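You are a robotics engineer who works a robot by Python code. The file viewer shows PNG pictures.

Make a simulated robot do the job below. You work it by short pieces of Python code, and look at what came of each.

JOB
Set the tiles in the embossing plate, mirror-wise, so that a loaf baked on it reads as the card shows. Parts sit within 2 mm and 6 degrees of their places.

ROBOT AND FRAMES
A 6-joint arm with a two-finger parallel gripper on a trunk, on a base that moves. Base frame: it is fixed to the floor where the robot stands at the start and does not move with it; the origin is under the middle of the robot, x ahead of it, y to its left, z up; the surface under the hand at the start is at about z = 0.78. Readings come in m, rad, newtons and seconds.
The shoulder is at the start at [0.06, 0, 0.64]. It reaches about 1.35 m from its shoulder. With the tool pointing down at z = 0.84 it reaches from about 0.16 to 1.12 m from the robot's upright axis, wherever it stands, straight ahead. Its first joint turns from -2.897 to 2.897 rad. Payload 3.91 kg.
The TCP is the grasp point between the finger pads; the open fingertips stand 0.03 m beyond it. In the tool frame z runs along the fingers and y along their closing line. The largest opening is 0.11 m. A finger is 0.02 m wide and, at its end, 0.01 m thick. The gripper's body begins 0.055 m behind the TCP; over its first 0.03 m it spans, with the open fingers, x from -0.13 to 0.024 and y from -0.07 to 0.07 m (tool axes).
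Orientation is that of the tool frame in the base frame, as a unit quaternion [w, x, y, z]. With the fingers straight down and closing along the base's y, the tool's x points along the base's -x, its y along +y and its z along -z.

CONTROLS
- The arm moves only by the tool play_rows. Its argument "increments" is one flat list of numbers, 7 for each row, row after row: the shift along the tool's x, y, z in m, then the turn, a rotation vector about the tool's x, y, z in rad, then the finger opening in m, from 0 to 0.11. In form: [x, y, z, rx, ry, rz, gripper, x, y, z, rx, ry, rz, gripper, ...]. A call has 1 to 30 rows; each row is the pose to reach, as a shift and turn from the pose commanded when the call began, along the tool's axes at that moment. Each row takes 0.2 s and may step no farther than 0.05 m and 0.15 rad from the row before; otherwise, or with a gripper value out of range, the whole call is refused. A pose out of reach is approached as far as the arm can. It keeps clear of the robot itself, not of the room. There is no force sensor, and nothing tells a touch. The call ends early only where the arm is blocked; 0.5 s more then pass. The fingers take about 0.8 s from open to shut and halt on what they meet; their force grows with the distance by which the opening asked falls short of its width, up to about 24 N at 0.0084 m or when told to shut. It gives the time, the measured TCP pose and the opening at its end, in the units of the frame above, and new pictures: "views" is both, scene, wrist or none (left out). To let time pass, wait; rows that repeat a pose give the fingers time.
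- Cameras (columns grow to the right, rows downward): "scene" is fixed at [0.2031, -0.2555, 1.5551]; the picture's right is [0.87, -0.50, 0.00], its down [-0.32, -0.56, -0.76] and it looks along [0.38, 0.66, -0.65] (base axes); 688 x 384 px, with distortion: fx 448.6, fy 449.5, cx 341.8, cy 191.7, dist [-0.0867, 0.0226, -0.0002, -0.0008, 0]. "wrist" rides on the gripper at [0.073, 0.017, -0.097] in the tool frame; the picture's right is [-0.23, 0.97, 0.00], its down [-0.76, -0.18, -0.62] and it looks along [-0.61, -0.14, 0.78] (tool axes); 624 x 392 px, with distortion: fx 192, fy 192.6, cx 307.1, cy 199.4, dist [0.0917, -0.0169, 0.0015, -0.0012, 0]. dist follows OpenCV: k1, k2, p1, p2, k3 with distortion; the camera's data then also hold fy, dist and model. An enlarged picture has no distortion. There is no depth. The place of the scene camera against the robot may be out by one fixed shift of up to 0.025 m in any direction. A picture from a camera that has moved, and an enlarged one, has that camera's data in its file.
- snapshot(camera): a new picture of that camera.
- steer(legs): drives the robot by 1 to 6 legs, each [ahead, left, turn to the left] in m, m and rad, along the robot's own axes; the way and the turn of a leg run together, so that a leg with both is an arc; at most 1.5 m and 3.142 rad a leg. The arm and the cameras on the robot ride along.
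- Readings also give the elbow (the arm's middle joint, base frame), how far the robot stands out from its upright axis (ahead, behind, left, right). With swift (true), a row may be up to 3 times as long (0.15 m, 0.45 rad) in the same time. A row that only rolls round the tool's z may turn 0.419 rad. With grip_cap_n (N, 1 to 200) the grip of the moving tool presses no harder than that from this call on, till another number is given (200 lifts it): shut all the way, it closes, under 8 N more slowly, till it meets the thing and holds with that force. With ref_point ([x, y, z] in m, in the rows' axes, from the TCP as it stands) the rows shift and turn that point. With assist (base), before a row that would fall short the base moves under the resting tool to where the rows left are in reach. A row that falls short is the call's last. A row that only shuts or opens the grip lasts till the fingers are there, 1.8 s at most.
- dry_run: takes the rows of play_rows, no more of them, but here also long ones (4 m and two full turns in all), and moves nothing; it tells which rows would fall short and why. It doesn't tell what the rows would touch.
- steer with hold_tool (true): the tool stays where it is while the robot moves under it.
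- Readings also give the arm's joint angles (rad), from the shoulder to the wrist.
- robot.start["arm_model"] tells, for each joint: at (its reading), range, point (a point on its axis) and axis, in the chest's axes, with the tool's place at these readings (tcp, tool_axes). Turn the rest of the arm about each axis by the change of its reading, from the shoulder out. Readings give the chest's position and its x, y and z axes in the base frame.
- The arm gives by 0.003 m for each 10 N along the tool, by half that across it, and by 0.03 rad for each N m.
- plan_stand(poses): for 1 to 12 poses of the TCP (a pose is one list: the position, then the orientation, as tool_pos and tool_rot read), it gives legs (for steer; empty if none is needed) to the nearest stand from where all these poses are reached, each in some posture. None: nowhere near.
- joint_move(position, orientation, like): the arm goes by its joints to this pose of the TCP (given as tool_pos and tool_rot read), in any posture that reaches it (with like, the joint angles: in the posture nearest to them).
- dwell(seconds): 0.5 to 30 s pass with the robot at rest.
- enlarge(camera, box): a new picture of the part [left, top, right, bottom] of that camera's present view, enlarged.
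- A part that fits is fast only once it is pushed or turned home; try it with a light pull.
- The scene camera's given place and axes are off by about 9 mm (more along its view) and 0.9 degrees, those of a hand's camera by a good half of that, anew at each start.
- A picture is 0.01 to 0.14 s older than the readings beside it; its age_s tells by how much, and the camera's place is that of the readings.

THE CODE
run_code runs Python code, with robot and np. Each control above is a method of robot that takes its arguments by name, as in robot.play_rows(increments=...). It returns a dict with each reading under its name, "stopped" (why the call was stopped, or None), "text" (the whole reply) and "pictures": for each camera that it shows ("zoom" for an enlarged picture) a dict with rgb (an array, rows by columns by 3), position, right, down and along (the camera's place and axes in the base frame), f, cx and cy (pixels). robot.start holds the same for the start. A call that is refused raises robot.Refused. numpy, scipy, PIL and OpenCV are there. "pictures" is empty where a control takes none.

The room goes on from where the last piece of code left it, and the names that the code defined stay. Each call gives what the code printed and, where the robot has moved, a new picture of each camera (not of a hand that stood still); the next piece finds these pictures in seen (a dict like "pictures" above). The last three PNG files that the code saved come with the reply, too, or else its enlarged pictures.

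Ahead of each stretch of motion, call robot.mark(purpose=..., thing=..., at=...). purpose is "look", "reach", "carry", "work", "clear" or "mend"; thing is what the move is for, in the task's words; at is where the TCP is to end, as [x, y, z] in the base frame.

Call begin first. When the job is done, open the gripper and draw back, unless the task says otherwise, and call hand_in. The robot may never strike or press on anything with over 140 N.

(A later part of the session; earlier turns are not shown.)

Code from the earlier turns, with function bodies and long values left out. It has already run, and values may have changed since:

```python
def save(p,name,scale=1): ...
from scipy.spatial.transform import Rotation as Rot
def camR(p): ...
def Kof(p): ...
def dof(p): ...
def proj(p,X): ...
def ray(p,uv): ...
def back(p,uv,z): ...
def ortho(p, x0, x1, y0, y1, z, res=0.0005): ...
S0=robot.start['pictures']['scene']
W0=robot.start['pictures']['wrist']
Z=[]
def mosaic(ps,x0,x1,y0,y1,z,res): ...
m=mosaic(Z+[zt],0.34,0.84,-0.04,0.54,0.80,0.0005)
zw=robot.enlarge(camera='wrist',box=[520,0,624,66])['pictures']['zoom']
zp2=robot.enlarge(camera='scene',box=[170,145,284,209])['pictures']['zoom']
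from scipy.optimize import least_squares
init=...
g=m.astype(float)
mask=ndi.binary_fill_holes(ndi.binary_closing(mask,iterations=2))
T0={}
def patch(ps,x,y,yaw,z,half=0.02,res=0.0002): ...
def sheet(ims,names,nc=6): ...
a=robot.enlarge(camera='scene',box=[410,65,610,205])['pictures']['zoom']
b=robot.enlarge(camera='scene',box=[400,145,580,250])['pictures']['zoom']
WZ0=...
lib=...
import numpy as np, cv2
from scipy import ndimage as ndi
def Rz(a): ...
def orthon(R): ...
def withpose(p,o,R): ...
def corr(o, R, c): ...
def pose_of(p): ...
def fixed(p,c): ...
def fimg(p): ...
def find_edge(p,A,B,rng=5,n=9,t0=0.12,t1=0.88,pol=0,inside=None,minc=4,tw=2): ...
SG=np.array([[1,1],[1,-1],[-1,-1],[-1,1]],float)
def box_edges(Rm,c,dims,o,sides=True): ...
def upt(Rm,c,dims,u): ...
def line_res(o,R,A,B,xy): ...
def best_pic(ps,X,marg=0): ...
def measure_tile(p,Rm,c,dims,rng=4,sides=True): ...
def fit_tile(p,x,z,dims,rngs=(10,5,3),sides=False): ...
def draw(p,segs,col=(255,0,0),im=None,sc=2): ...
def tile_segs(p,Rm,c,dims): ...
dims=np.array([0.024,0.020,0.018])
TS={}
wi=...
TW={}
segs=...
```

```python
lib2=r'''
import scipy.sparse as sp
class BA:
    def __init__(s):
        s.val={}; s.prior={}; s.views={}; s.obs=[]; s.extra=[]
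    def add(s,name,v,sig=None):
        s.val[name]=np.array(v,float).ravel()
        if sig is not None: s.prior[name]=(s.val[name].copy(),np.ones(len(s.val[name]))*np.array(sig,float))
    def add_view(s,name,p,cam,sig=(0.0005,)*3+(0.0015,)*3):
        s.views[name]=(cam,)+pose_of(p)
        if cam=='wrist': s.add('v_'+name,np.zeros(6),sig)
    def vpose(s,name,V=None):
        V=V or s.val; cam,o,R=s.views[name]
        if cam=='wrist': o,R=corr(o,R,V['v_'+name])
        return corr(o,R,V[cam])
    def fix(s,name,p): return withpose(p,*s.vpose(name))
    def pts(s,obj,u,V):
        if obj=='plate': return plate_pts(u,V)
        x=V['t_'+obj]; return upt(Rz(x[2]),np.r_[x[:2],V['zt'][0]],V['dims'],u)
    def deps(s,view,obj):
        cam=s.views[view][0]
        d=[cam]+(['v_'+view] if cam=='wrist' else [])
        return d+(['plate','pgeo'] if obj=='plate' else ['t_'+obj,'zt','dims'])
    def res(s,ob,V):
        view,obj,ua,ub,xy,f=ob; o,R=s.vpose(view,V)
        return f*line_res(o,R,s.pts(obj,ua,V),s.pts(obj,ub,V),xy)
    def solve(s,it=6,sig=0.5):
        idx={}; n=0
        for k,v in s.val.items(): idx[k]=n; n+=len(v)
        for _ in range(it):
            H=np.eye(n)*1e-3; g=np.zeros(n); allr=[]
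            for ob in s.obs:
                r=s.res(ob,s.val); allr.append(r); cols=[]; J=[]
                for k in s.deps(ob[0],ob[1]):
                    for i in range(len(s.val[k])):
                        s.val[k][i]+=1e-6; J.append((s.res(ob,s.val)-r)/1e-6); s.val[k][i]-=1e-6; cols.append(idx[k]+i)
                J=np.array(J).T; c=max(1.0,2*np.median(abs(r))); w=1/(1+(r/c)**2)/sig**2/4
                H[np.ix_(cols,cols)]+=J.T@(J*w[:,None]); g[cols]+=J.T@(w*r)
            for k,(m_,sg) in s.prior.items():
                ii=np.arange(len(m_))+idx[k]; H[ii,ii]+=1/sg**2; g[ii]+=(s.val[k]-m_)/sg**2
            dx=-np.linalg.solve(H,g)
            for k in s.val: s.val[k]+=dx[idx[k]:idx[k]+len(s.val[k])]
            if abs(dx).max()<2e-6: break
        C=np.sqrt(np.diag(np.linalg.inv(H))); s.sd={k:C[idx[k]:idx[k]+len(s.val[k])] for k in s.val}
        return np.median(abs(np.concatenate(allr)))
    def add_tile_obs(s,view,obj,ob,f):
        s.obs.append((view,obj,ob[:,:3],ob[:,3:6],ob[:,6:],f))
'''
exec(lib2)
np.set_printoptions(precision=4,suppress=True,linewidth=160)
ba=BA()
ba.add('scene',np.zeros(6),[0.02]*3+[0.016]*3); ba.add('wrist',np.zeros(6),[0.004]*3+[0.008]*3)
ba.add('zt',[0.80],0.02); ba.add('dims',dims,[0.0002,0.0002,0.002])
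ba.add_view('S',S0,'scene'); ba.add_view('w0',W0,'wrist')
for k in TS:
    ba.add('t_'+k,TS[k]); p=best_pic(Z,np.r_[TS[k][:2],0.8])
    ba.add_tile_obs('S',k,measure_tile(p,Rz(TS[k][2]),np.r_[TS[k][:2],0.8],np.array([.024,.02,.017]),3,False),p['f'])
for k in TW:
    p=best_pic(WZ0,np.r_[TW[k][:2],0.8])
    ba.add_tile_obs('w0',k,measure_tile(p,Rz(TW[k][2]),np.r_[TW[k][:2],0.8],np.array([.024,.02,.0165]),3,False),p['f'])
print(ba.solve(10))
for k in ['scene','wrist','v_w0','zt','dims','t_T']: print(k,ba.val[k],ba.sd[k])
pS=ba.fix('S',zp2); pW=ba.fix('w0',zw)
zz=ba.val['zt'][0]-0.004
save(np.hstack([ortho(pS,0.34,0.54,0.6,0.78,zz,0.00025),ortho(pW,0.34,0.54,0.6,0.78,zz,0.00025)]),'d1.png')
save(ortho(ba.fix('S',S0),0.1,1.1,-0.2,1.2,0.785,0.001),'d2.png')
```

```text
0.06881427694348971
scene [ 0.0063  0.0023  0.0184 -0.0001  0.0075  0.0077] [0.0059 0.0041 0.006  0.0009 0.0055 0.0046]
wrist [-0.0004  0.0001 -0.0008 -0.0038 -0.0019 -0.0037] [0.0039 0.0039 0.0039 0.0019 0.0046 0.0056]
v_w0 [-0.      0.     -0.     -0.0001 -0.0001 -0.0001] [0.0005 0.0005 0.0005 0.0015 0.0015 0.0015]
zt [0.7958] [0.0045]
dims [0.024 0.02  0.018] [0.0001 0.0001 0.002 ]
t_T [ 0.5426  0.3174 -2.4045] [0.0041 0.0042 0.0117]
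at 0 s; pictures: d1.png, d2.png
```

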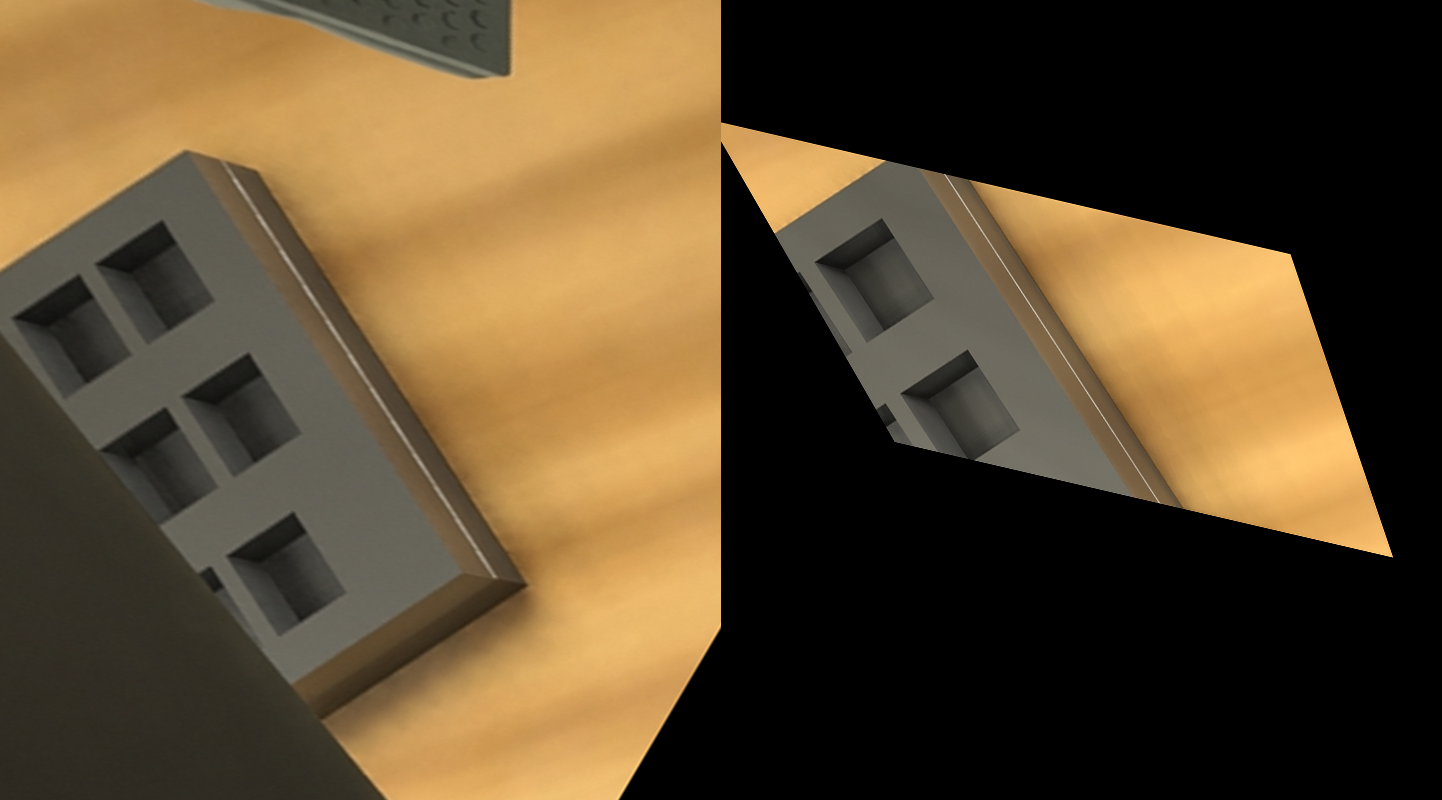

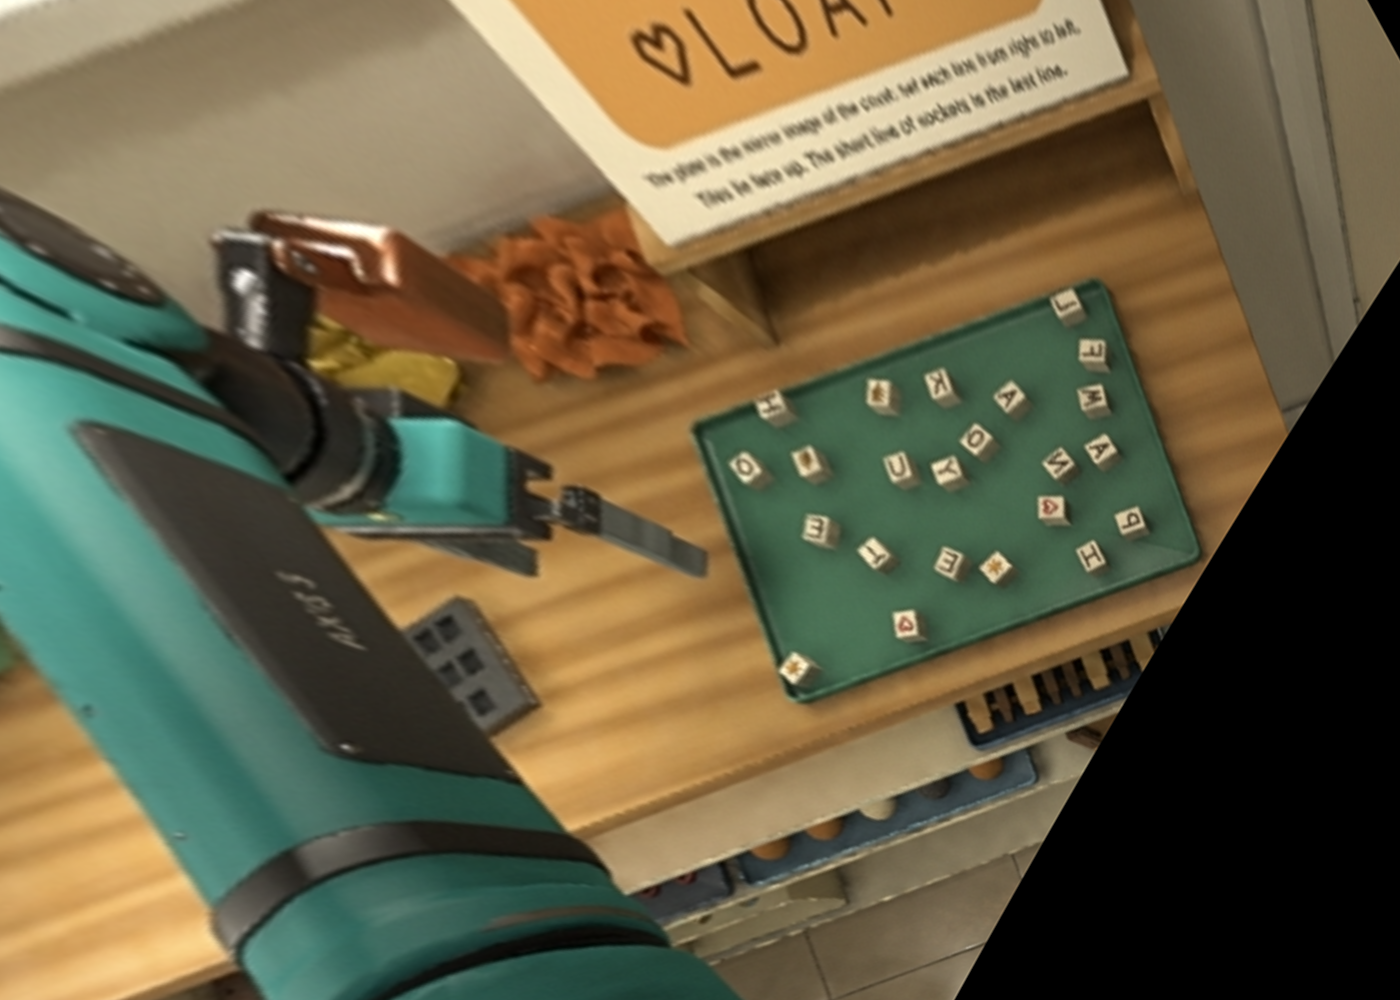

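```python
f1=robot.enlarge(camera='wrist',box=[150,160,280,250])['pictures']['zoom']
f2=robot.enlarge(camera='wrist',box=[350,130,480,220])['pictures']['zoom']
Rt0=np.diag([-1.,1,-1]); p0=np.array(robot.start['tool_pos'])
def finger_segs(p,R,w):
    S=[]
    for sgn in(-1,1):
        P=lambda x,y,z: p+R@np.array([x,sgn*(w/2+y),z])
        S+=[(P(-.01,0,.03),P(.01,0,.03)),(P(-.01,0,.03),P(-.01,0,-.02)),(P(.01,0,.03),P(.01,0,-.02)),(P(.01,0,.03),P(.01,.01,.03)),(P(.01,.01,.03),P(.01,.01,0)),(P(-.01,.01,.03),P(.01,.01,.03)),(P(-.01,.01,.03),P(-.01,.01,0))]
    return S
fs=finger_segs(p0,Rt0,0.11)
save(np.hstack([draw(f1,fs,sc=1),draw(f2,fs,sc=1)]),'d1.png')
s1=robot.enlarge(camera='scene',box=[230,130,390,220])['pictures']['zoom']
s2=robot.enlarge(camera='scene',box=[230,45,410,185])['pictures']['zoom']
save(np.hstack([draw(ba.fix('S',s1),fs,sc=1),s2['rgb']]),'d2.png')
s3=robot.enlarge(camera='scene',box=[360,140,474,210])['pictures']['zoom']
s4=robot.enlarge(camera='scene',box=[520,190,640,310])['pictures']['zoom']
save(np.hstack([s3['rgb'],s4['rgb']]),'d3.png')
```

```text
at 0 s; pictures: d1.png, d2.png, d3.png
```

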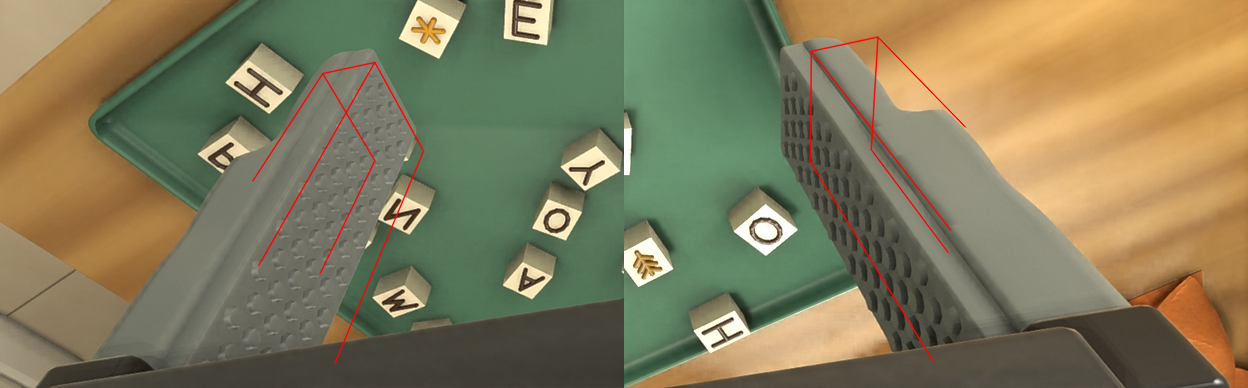

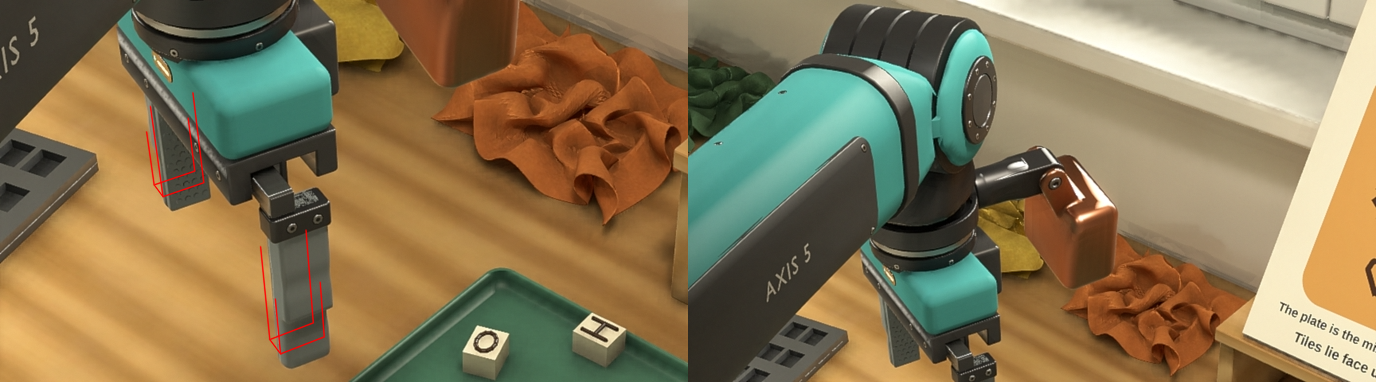

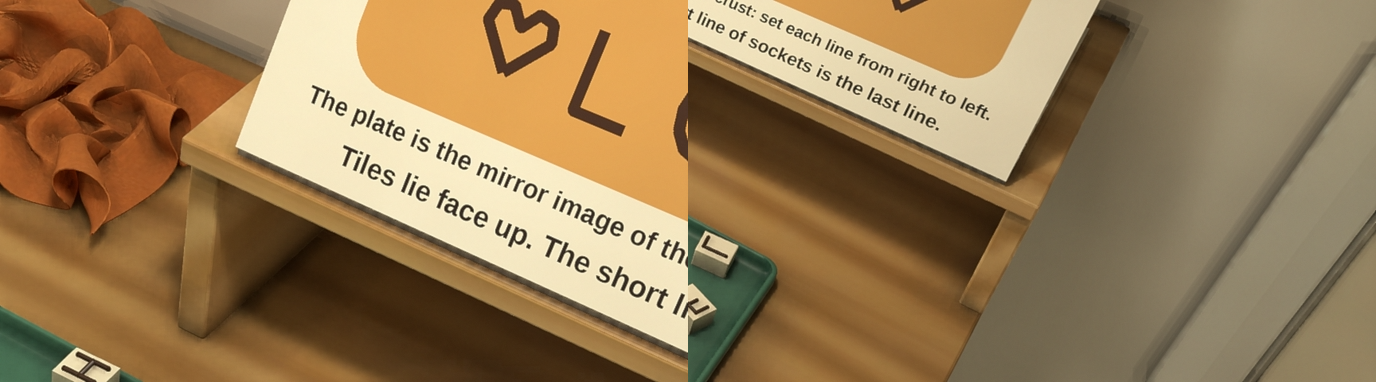

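```python
q3=ba.fix('S',s3); q4=ba.fix('S',s4); qS=ba.fix('S',S0)
ztab=0.777
footL=back(q3,[[205,338]],ztab)[0]; footR=back(q4,[[980-688,311]],ztab)[0]
print(footL,footR)
dvec=(footL-footR); dvec/=np.linalg.norm(dvec); nsh=np.array([dvec[1],-dvec[0],0]); print(nsh,np.degrees(np.arctan2(nsh[1],nsh[0])))
def on_plane(p,uv,P,n):
    d=ray(p,uv); o=np.array(p['position']); return o+d*(((P-o)@n)/(d@n))[:,None]
print('leg top',on_plane(q3,[[220,180]],footL,nsh),'shelf corner',on_plane(q3,[[180,143]],footL-0.005*nsh,nsh),on_plane(q4,[[1035-688,210]],footL-0.005*nsh,nsh))
zsh=on_plane(q3,[[180,143]],footL-0.005*nsh,nsh)[0,2]
cb=np.r_[back(q3,[[236,150]],zsh+0.002),back(q4,[[1007-688,181]],zsh+0.002)]; print('card bottom',cb,(cb-footL)@nsh)
ct=np.r_[on_plane(qS,[[444,43]],cb[0],dvec),on_plane(qS,[[643,103]],cb[1],dvec)]; print('card top',ct,(ct-footL)@nsh)
for k in TS:
    x=ba.val['t_'+k]; print(k,x,'dist to shelf %.3f'%(-(np.r_[x[:2],0]-footL)@nsh),'up %.0f'%np.degrees(x[2]),'az %.0f'%np.degrees(np.arctan2(x[1],x[0]-0.06)))
print('tray rim',back(ba.fix('S',Z[0]),[[520,20]],0.787))
```

```text
[0.7618 0.4254 0.777 ] [0.9185 0.0055 0.777 ]
[0.9369 0.3496 0.    ] 20.46507662505221
leg top [[0.7618 0.4255 0.8715]] shelf corner [[0.7503 0.4418 0.886 ]] [[0.9139 0.0034 0.8853]]
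card bottom [[0.767  0.4229 0.888 ]
 [0.9168 0.0272 0.888 ]] [0.004  0.0061]
card top [[0.9118 0.4769 1.1489]
 [0.9509 0.0399 1.1991]] [0.1585 0.0424]
L [ 0.7893  0.1283 -1.1268] dist to shelf 0.078 up -65 az 10
F [ 0.7423  0.1023 -1.6172] dist to shelf 0.131 up -93 az 9
W [0.6965 0.1024 1.7967] dist to shelf 0.174 up 103 az 9
A1 [ 0.6456  0.0939 -1.0187] dist to shelf 0.225 up -58 az 9
P [ 0.5748  0.0653 -1.2239] dist to shelf 0.301 up -70 az 7
H1 [ 0.5398  0.1037 -2.6691] dist to shelf 0.320 up -153 az 12
heart1 [0.588  0.1427 1.5957] dist to shelf 0.262 up 91 az 15
N [0.6315 0.1355 2.256 ] dist to shelf 0.223 up 129 az 13
A2 [ 0.6969  0.1839 -0.868 ] dist to shelf 0.145 up -50 az 16
O1 [0.655  0.2167 2.4325] dist to shelf 0.173 up 139 az 20
K [0.7096 0.2534 0.3466] dist to shelf 0.109 up 20 az 21
Y [ 0.6245  0.2456 -1.1942] dist to shelf 0.191 up -68 az 24
U [0.6276 0.2936 0.3463] dist to shelf 0.172 up 20 az 27
wheat1 [0.7007 0.3126 3.0823] dist to shelf 0.097 up 177 az 26
star1 [0.529  0.1976 2.3356] dist to shelf 0.298 up 134 az 23
E1 [ 0.534   0.2439 -0.4052] dist to shelf 0.277 up -23 az 27
T [ 0.5426  0.3174 -2.4045] dist to shelf 0.243 up -138 az 33
heart2 [ 0.4732  0.2862 -3.0011] dist to shelf 0.319 up -172 az 35
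star2 [0.4296 0.3958 2.4545] dist to shelf 0.322 up 141 az 47
E2 [ 0.5673  0.3742 -0.1579] dist to shelf 0.200 up -9 az 36
wheat2 [0.6333 0.3834 0.3848] dist to shelf 0.135 up 22 az 34
H2 [0.6894 0.4191 1.97  ] dist to shelf 0.070 up 113 az 34
O2 [ 0.6271  0.4435 -2.4613] dist to shelf 0.120 up -141 az 38
tray rim [[0.6727 0.504  0.787 ]]
at 0 s; pictures: none, as the robot has not moved
```

```python
lib3=r'''
RD=np.diag([-1.,1,-1])
def Rtool(psi,tilt=0.): return Rz(psi)@RD@Rot.from_rotvec([0,tilt,0]).as_matrix()
def q2R(q): return Rot.from_quat([q[1],q[2],q[3],q[0]]).as_matrix()
def rows_of(states):
    P0=CMD[:3]; R0=Rtool(CMD[3],CMD[4]); out=[]
    for s in states:
        out+=list(R0.T@(s[:3]-P0))+list(Rot.from_matrix(R0.T@Rtool(s[3],s[4])).as_rotvec())+[float(np.clip(s[5],0,0.11))]
    return [float(v) for v in out]
def play(states,**kw):
    global CMD,last
    states=[np.array(s,float) for s in states]
    while states:
        ch,states=states[:30],states[30:]
        last=robot.play_rows(increments=rows_of(ch),**kw)
        CMD=ch[-1].copy()
        LOG.append((CMD.copy(),{k:v for k,v in last.items() if k!='pictures'}))
        if last['stopped']:
            print('STOPPED',last['text']); raise RuntimeError('stopped')
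    return last
def report():
    R=q2R(last['tool_rot']); e=Rot.from_matrix(R@Rtool(CMD[3],CMD[4]).T).as_rotvec()
    print('t',last['clock'],'cmd',CMD[:3],'psi %.1f'%np.degrees(CMD[3]),'err mm',((np.array(last['tool_pos'])-CMD[:3])*1e3).round(1),'mrad',(e*1e3).round(1),'w',last['width'],'q7 %.0f'%np.degrees(last['joint angles'][-1]))
def timed(curve,vmax=0.045,wmax=0.145,v0=0.012,v1=0.006,acc=0.012):
    """curve: dense states; returns rows with speed ramps"""
    d=np.diff(curve,axis=0); dl=np.linalg.norm(d[:,:3],axis=1); da=np.hypot(d[:,3],d[:,4])
    s=np.r_[0,np.cumsum(dl)]; sm=(s[1:]+s[:-1])/2
    v=np.minimum(vmax,np.minimum(np.sqrt(v0**2+2*acc*sm),np.sqrt(v1**2+2*acc*(s[-1]-sm))))
    t=np.r_[0,np.cumsum(np.maximum(dl/v,da/wmax)+1e-9)]
    n=max(1,int(np.ceil(t[-1]-1e-3))); ts=np.linspace(0,t[-1],n+1)[1:]
    return np.stack([np.interp(ts,t,curve[:,i]) for i in range(6)],1)
def line(b,a=None,**kw):
    a=CMD if a is None else a
    return timed(a+np.linspace(0,1,200)[:,None]*(np.array(b)-a),**kw)
'''
exec(lib3)
LOG=[]
CMD=np.array([0.4423,0.3457,1.0414,0,0,0.11])
x=ba.val['t_star1']
robot.mark(purpose='reach',thing='star tile',at=[float(x[0]),float(x[1]),0.82])
rows=line([0.505,0.238,0.945,np.radians(28),0,0.07],v1=0.012)
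print(len(rows))
r=play(rows,views='both'); report(); print(r['text'])
W1=r['pictures']['wrist']
print({k:v for k,v in W1.items() if k!='rgb'})
```

```text
6
t 1.9 cmd [0.505 0.238 0.945] psi 28.0 err mm [ 2.7 -0.7  0.3] mrad [ 2.9 -3.4  2.2] w 0.0699 q7 0
clock: 1.9
tool_pos: [0.5077, 0.2373, 0.9453]
tool_rot: [0.002, -0.243, 0.97, 0.001]
width: 0.0699
joint angles: [-0.49, -0.147, 0.0, 1.948, 0.0, 1.333, 0.0]
elbow: [0.0255, -0.0218, 1.2333]
joints allow a turn about the tool's z of: [2.967, -2.967]
robot x, y, heading: [-0.0015, 0.0037, 0.003]
stands out: [0.632, 0.305, 0.341, 0.305]
chest position: [0.061, 0.0006, 0.6386]
chest axes: [[1.0, 0.0, -0.0021], [0.0, 1.0, -0.0007], [0.0021, 0.0007, 1.0]]
{'position': array([0.434 , 0.2179, 1.0426]), 'right': array([-0.2572,  0.9664,  0.0017]), 'down': array([0.754 , 0.1995, 0.6258]), 'along': array([ 0.6044,  0.1622, -0.78  ]), 'f': 192.0, 'cx': 307.1, 'cy': 199.4, 'fy': 192.6, 'dist': array([ 0.0917, -0.0169,  0.0015, -0.0012,  0.    ]), 'model': 'radial', 'age_s': 0.046}
at 2 s; pictures: scene, wrist
```

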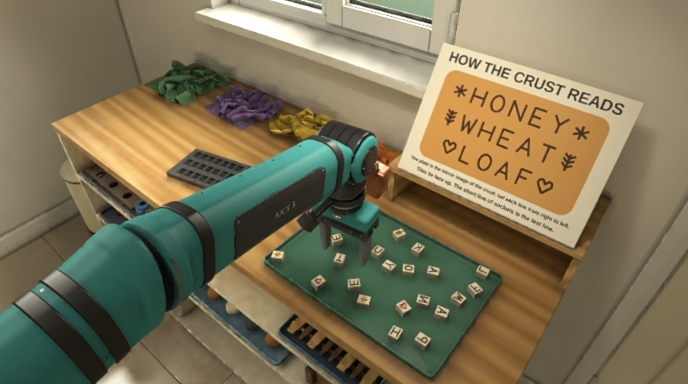

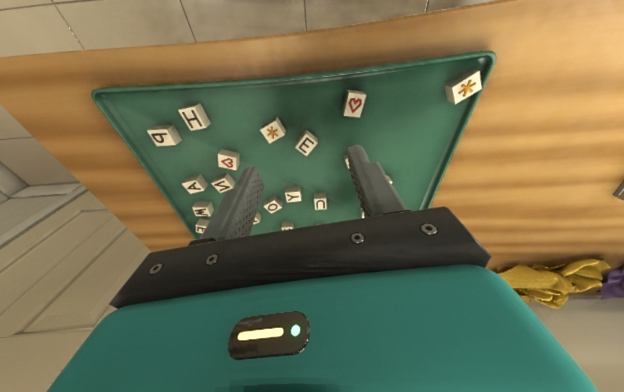

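```python
for W,rd,cmd in ((W0,robot.start,np.array([0.4423,0.3457,1.0414,0,0])),(W1,r,CMD)):
    o,R=pose_of(W); Rr=q2R(rd['tool_rot']); Rc=Rtool(cmd[3],cmd[4])
    print('read',Rr.T@(o-np.array(rd['tool_pos'])),(Rr.T@R).T.ravel())
    print('cmd ',Rc.T@(o-cmd[:3]),(Rc.T@R).T.ravel())
lib4=r'''
def zoom_at(cam,pfull,X,wpx=None):
    uv=proj(pfull,X)[0]; H,Wd=pfull['rgb'].shape[:2]
    w=wpx or Wd/6; h=w*H/Wd
    l=np.clip(uv[0]-w/2,0,Wd-w); t=np.clip(uv[1]-h/2,0,H-h)
    return robot.enlarge(camera=cam,box=[int(round(l)),int(round(t)),int(round(l+w)),int(round(t+h))])['pictures']['zoom']
def tile_pose(k):
    x=ba.val['t_'+k]; return Rz(x[2]),np.r_[x[:2],ba.val['zt'][0]]
def corners_in(p,Rm,c,marg=4):
    uv=proj(p,upt(Rm,c,ba.val['dims'],np.c_[SG,np.zeros(4)])); h,w=p['rgb'].shape[:2]
    return (uv[:,0].min()>marg)&(uv[:,0].max()<w-marg)&(uv[:,1].min()>marg)&(uv[:,1].max()<h-marg)
def obs_tiles(view,Wfull,keys,rngs=(16,8,4),wpx=None,verbose=True):
    zs=[]; pf=ba.fix(view,Wfull); ims=[]
    for k in keys:
        Rm,c=tile_pose(k); q=None
        for z in zs:
            if corners_in(ba.fix(view,z),Rm,c,15): q=z
        if q is None:
            q=zoom_at('wrist',pf,c,wpx); zs.append(q)
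        p=ba.fix(view,q); x0=ba.val['t_'+k]
        x,ob,e=fit_tile(p,x0,c[2],ba.val['dims'],rngs=rngs)
        if verbose: print(k,((x-x0)*1e3).round(1),len(ob),round(e,2))
        ims.append(patch([p],x[0],x[1],x[2],c[2]))
        if len(ob)>=28 and e<1.5: ba.add_tile_obs(view,k,ob,p['f'])
    return zs,ims
def show_ba(*ks):
    for k in ('scene','wrist','zt','dims')+ks: print(k,ba.val[k]*1e3,ba.sd[k]*1e3)
'''
exec(lib4)
ba.add_view('w1',W1,'wrist',sig=(0.001,)*3+(0.002,)*3)
keys=['star1','E1','heart2','star2','H1','P','heart1','A1','O1','Y','U']
zs,ims=obs_tiles('w1',W1,keys)
save(sheet(ims,keys),'d1.png')
zp3=robot.enlarge(camera='scene',box=[155,135,269,199])['pictures']['zoom']; save(zp3,'d2.png',2)
sg1=robot.enlarge(camera='scene',box=[280,190,410,275])['pictures']['zoom']; save(sg1,'d3.png',1.5)
```

```text
read [ 0.0717  0.0171 -0.0965] [-0.2275  0.9738 -0.0003 -0.7613 -0.1781 -0.6235 -0.6072 -0.1416  0.7819]
cmd  [ 0.0717  0.0169 -0.0965] [-0.2275  0.9738 -0.0023 -0.7613 -0.1794 -0.6231 -0.6072 -0.14    0.7821]
read [ 0.0737  0.0177 -0.0976] [-0.2288  0.9735  0.0002 -0.7618 -0.1789 -0.6227 -0.6061 -0.1426  0.7825]
cmd  [ 0.0721  0.0156 -0.0976] [-0.2266  0.974  -0.0017 -0.7594 -0.1778 -0.6258 -0.6098 -0.1405  0.78  ]
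star1 [ 0.5  2.7 -2.2] 24 0.27
E1 [-0.6  1.2 -4.1] 30 0.24
heart2 [ 1.1 -0.8 -3. ] 26 0.24
star2 [-0.9  3.1  2.7] 16 0.16
H1 [ 3.4 -0.4  0.4] 36 0.22
P [ 3.3 -0.5 -0.3] 36 0.23
heart1 [ 3.4 -0.4 -0.1] 36 0.21
A1 [ 3.3 -0.5 -0.6] 36 0.11
O1 [ 3.4 -0.6 -0.1] 36 0.09
Y [ 3.4 -0.6  0.3] 36 0.11
U [ 3.4 -0.6 -0.5] 36 0.14
at 2 s; pictures: d1.png, d2.png, d3.png
```

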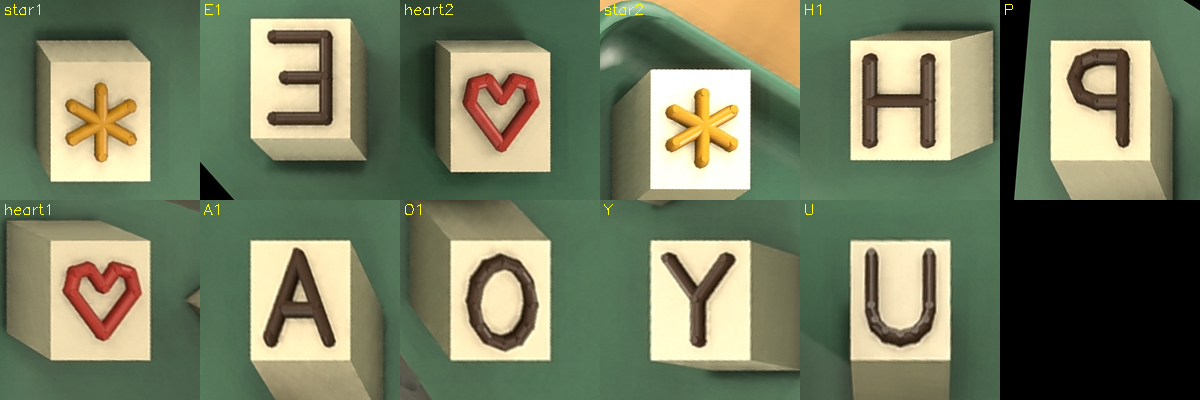

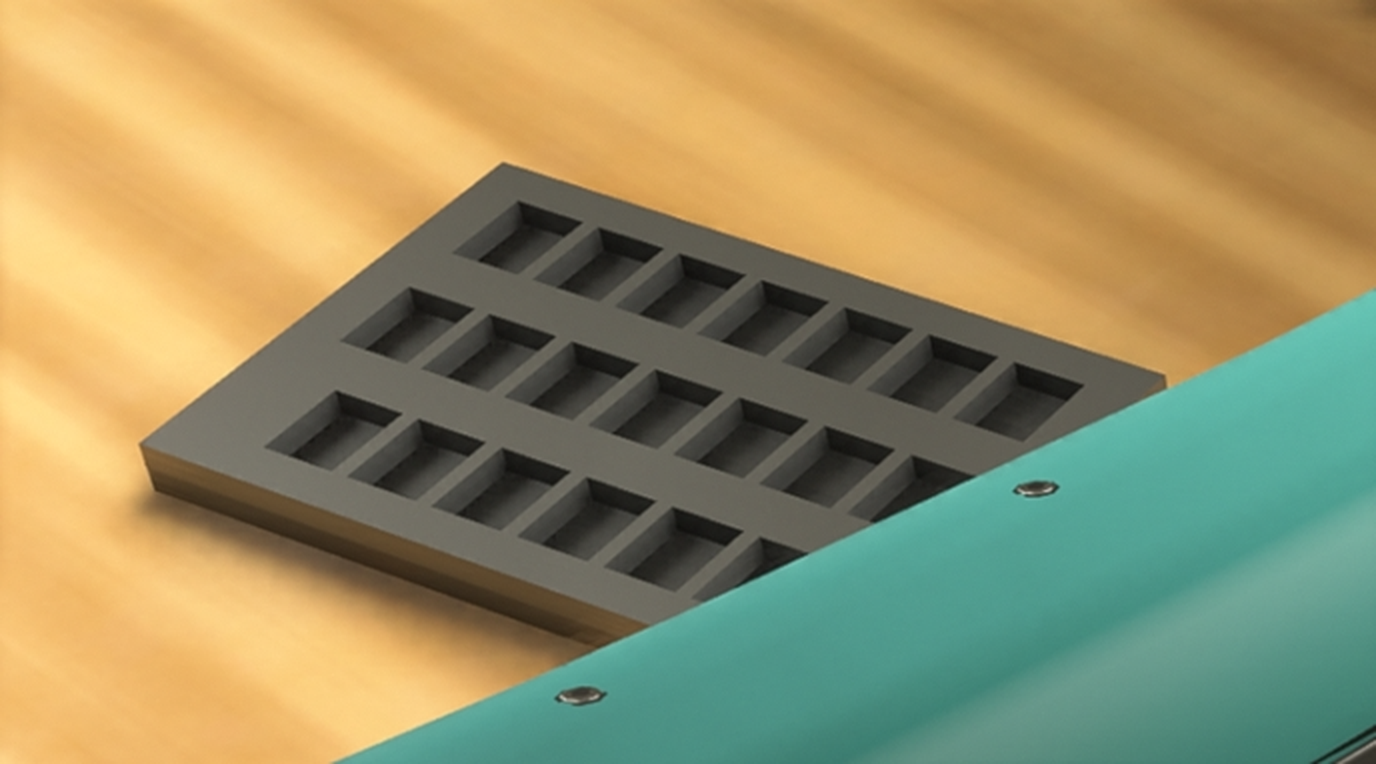

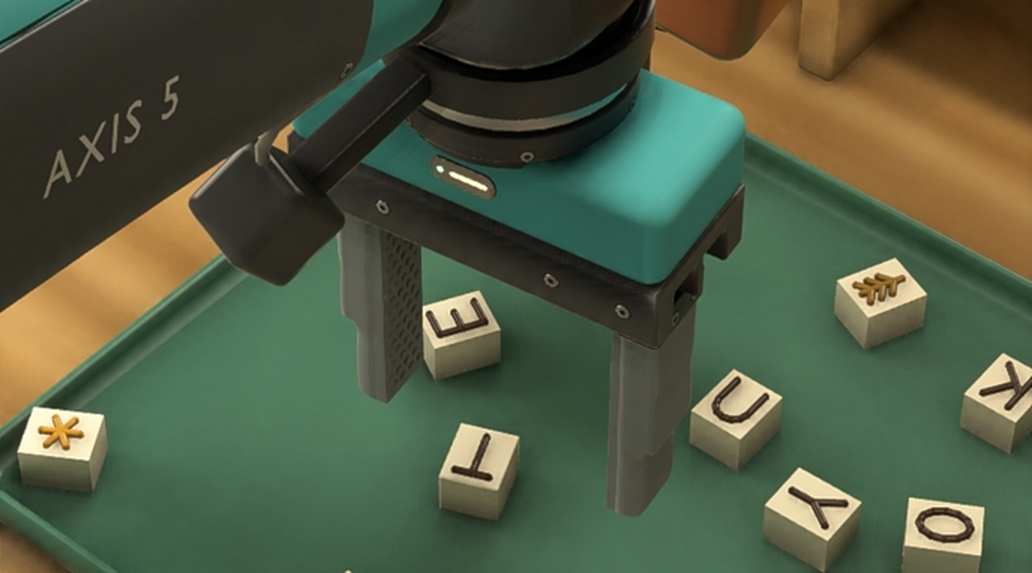

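```python
lib5=r'''
def coarse_tile(p,x,z,rng=0.006):
    res=0.0002; half=0.014+rng
    im=patch([p],x[0],x[1],x[2],z,half,res).astype(np.float32).mean(2); im=cv2.GaussianBlur(im,(0,0),1.0)
    gy,gx=np.gradient(im); n=im.shape[0]; c=int(round(half/res)); a=60; b=50; m_=int(rng/res)
    H=cv2.blur(gy,(80,1)); V=cv2.blur(gx,(1,100)); sl=lambda o: slice(c+o-m_,c+o+m_+1)
    sc=sum(np.log(np.maximum(t,0)+0.5) for t in (H[sl(-a),sl(0)],-H[sl(a),sl(0)],V[sl(0),sl(-b)],-V[sl(0),sl(b)]))
    i,j=np.unravel_index(np.argmax(sc),sc.shape); d=Rz(x[2])[:2,:2]@np.array([-(i-m_)*res,-(j-m_)*res])
    return np.array([x[0]+d[0],x[1]+d[1],x[2]])
def obs_tiles(view,Wfull,keys,rngs=(6,4),wpx=None,verbose=True,crng=0.005):
    zs=[]; pf=ba.fix(view,Wfull); ims=[]
    for k in keys:
        Rm,c=tile_pose(k); q=None
        for z in zs:
            if corners_in(ba.fix(view,z),Rm,c,25): q=z
        if q is None:
            q=zoom_at('wrist',pf,c,wpx); zs.append(q)
        p=ba.fix(view,q); x0=ba.val['t_'+k]
        x,ob,e=fit_tile(p,coarse_tile(p,x0,c[2],crng),c[2],ba.val['dims'],rngs=rngs)
        if verbose: print(k,((x-x0)*1e3).round(1),len(ob),round(e,2))
        ims.append(patch([p],x[0],x[1],x[2],c[2]))
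        if len(ob)>=33 and e<2.5: ba.add_tile_obs(view,k,ob,p['f'])
    return zs,ims
# plate coords u=(row,col,ca,cb,oa,ob,depth); row +1 = first line, col positive = left
def plate_pts(u,V):
    x=V['plate']; g=V['pgeo']; u=np.asarray(u,float)
    l=np.stack([u[...,0]*g[0]+u[...,2]*g[2]/2+u[...,4]*g[4]/2,u[...,1]*g[1]+u[...,3]*g[3]/2+u[...,5]*g[5]/2,-u[...,6]*g[6]],-1)
    return np.array([x[0],x[1],x[3]])+l@Rz(x[2]).T
SOCK=[(1,c) for c in range(-3,4)]+[(0,c) for c in range(-3,4)]+[(-1,c-2.5) for c in range(6)]
def sock_edges(s):
    return [(np.r_[s,SG[i],0,0,0],np.r_[s,SG[(i+1)%4],0,0,0]) for i in range(4)]
OUTER=[(np.r_[0,0,0,0,SG[i],0],np.r_[0,0,0,0,SG[(i+1)%4],0]) for i in range(4)]
def measure_plate(p,socks,V,rng=3,outer=False,keep=None,minc=2):
    ob=[]
    for s in socks:
        for ua,ub in sock_edges(s):
            A,B=plate_pts(ua,V),plate_pts(ub,V)
            if keep is not None and not (keep(A) and keep(B)): continue
            for q in find_edge(p,A,B,rng=rng,n=7,t0=0.15,t1=0.85,pol=-1,inside=plate_pts(np.r_[s,0,0,0,0,0],V),minc=minc): ob.append(np.r_[ua,ub,q])
    if outer:
        for ua,ub in OUTER:
            for q in find_edge(p,plate_pts(ua,V),plate_pts(ub,V),rng=rng,n=25,t0=0.03,t1=0.97): ob.append(np.r_[ua,ub,q])
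    return np.array(ob).reshape(-1,16)
def plate_segs(V,socks=None):
    E=[e for s in (SOCK if socks is None else socks) for e in sock_edges(s)]+OUTER
    return [(plate_pts(a,V),plate_pts(b,V)) for a,b in E]
def add_plate_obs(view,ob,f):
    if len(ob): ba.obs.append((view,'plate',ob[:,:7],ob[:,7:14],ob[:,14:],f))
'''
exec(lib5)
ba.obs=[o for o in ba.obs if o[0]!='w1']
zs,ims=obs_tiles('w1',W1,keys)
print(ba.solve(8)); show_ba('v_w0','v_w1','t_star1')
# plate initial fit from clicked corners
pS3=ba.fix('S',zp3)
clicks=[((1,3,1,1,0,0,0),(520,202)),((1,-3,1,-1,0,0,0),(1084,386)),((-1,2.5,-1,1,0,0,0),(266,447)),((0,3,1,1,0,0,0),(410,287)),((1,-3,-1,-1,0,0,0),(1025,441)),((1,3,-1,1,0,0,0),(455,249)),((-1,-1.5,-1,-1,0,0,0),(676,592)),((0,0,0,0,1,1,0),(503,162)),((0,0,0,0,-1,1,0),(139,444)),((0,0,0,0,1,-1,0),(1167,376))]
U=np.array([c[0] for c in clicks],float); uv=(np.array([c[1] for c in clicks])+0.5)/2-0.5
zpl=ba.val['zt'][0]-0.004
f=lambda v:(proj(pS3,plate_pts(U,{'plate':np.r_[v[:3],zpl],'pgeo':np.r_[v[3:],0.008]}))-uv).ravel()
s=least_squares(f,[0.39,0.76,0.58,0.04,0.025,0.024,0.02,0.125,0.2]); print(s.x,abs(s.fun).max())
ba.add('plate',np.r_[s.x[:3],zpl],[1,1,1,0.01]); ba.add('pgeo',np.r_[s.x[3:],0.008],0.005)
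save(draw(pS3,plate_segs(ba.val)),'d1.png')
```

```text
star1 [ 3.4 -0.4 -1.6] 36 0.22
E1 [ 3.4 -0.5 -4.6] 36 0.21
heart2 [ 3.4 -0.5 -1.5] 36 0.3
star2 [ 3.6 -0.5 -0.6] 36 0.22
H1 [ 3.4 -0.4  0.4] 36 0.22
P [ 3.3 -0.5 -0.3] 36 0.23
heart1 [ 3.4 -0.4  0. ] 36 0.13
A1 [ 3.3 -0.5 -0.5] 36 0.13
O1 [ 3.4 -0.6 -0.1] 36 0.09
Y [ 3.4 -0.6  0.3] 36 0.11
U [ 3.4 -0.6 -0.7] 36 0.13
0.07959985402999806
scene [ 8.2246 -0.9284 19.4756 -0.4943  4.8305  5.3932] [5.1423 3.3901 5.2684 0.6713 4.8689 4.0861]
wrist [ 3.6969  0.2958 -0.6605 -4.1965  0.4286 -6.6311] [2.4886 3.0465 3.3534 1.4437 4.0418 4.9407]
zt [794.8365] [4.2218]
dims [24.0487 20.0681 18.    ] [0.1239 0.1041 2.    ]
v_w0 [ 0.0152  0.1075  0.0667 -0.2579 -0.1799 -0.0909] [0.4895 0.4762 0.4738 1.2352 1.2263 1.2024]
v_w1 [ 0.17   -0.4115 -0.3085  0.1962  0.3466 -0.2529] [0.9093 0.8087 0.7552 1.3309 1.2995 1.2201]
t_star1 [ 531.5132  201.6052 2338.5572] [2.4106 2.3203 8.1125]
[0.3959 0.7867 0.5802 0.0399 0.0247 0.0233 0.0206 0.1267 0.1989] 1.2845453751349396
at 2 s; pictures: d1.png
```

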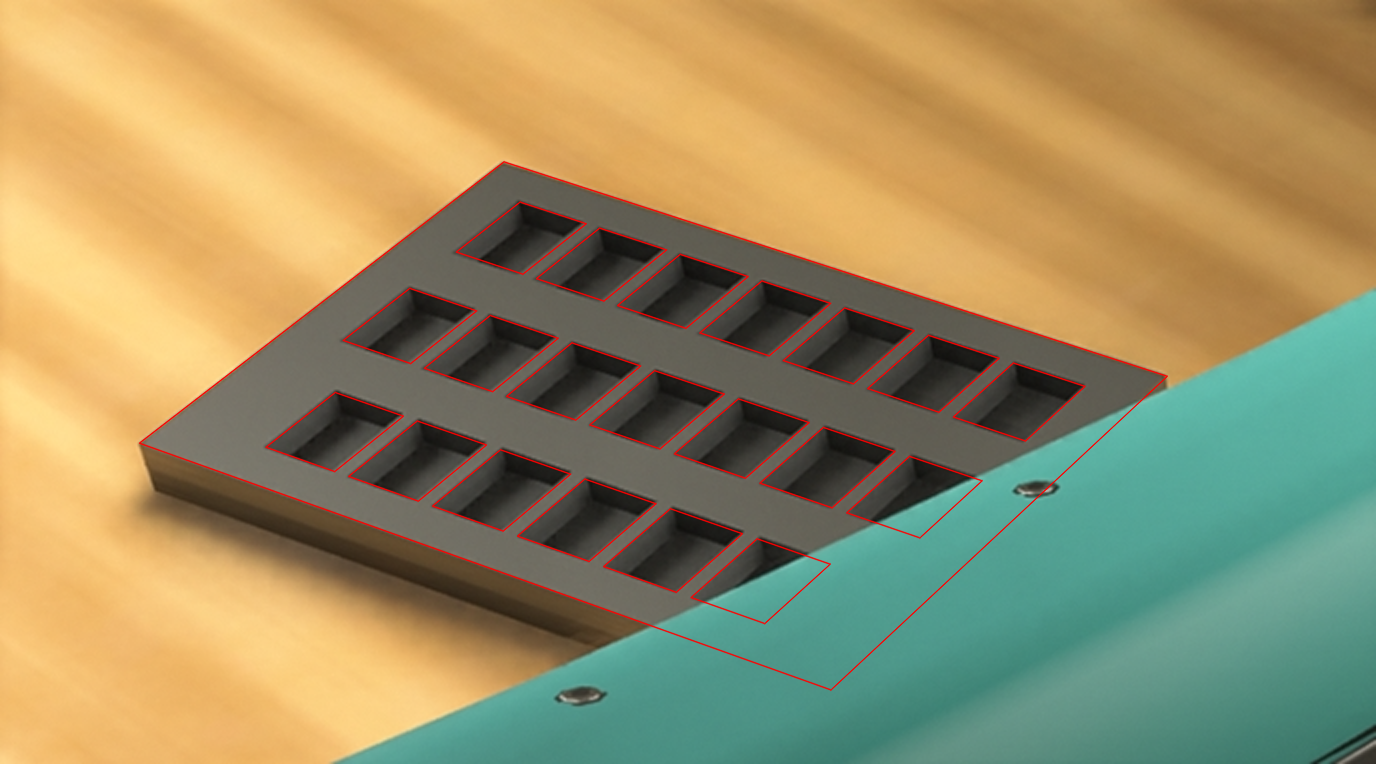

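```python
vis=[s for s in SOCK if s not in[(0,-3),(-1,-2.5)]]
add_plate_obs('S',measure_plate(pS3,vis,ba.val,3,outer=True),pS3['f'])
add_plate_obs('S',measure_plate(ba.fix('S',zp2),[(1,-3),(1,-2),(0,-3),(-1,-2.5)],ba.val,3,outer=True),zp2['f'])
print(ba.solve(8))
save(draw(ba.fix('w0',zw),plate_segs(ba.val)),'d3.png')
add_plate_obs('w0',measure_plate(ba.fix('w0',zw),[(1,-3),(0,-3)],ba.val,10),zw['f'])
print(ba.solve(8)); show_ba('plate','pgeo','t_star1')
MR=orthon(np.array([[-0.2281,0.9736,0.],[-0.7616,-0.1785,-0.623],[-0.6066,-0.142,0.7822]]).T); Mt=np.array([0.0727,0.0171,-0.097])
def tool_of(p):
    o,R=pose_of(p); Rt=R@MR.T; return o-Rt@Mt,Rt
pt,Rt=tool_of(W1); print(pt)
g1=robot.enlarge(camera='wrist',box=[195,150,299,215])['pictures']['zoom']
g2=robot.enlarge(camera='wrist',box=[320,135,424,200])['pictures']['zoom']
fs=finger_segs(pt,Rt,0.07)
save(np.hstack([draw(ba.fix('w1',g1),fs,sc=1),draw(ba.fix('w1',g2),fs,sc=1)]),'d1.png')
sg2=robot.enlarge(camera='scene',box=[295,215,409,279])['pictures']['zoom']
save(draw(ba.fix('S',sg2),fs),'d2.png')
```

```text
0.06578535625150561
0.07098076116544197
scene [ 7.3907 -1.1953 20.0523 -0.0133  6.0579  5.1082] [5.1146 3.1474 5.1334 0.4889 4.8105 4.0792]
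wrist [ 3.694   0.9252 -0.7375 -4.7656  1.0175 -6.2835] [2.4828 2.8672 3.2045 1.3803 4.0233 4.9328]
zt [795.5067] [3.8742]
dims [24.0356 20.0603 18.    ] [0.1189 0.1001 2.    ]
plate [397.5858 791.7702 582.3414 787.9169] [3.4165 3.3172 6.2978 3.9526]
pgeo [ 39.8318  24.8973  24.3619  20.4297 127.4365 198.9601   8.    ] [0.2042 0.1261 0.1382 0.118  0.6583 1.0123 5.    ]
t_star1 [ 532.0541  201.9147 2338.3626] [2.3809 2.2921 8.1136]
[0.5065 0.2373 0.9459]
at 2 s; pictures: d3.png, d1.png, d2.png
```

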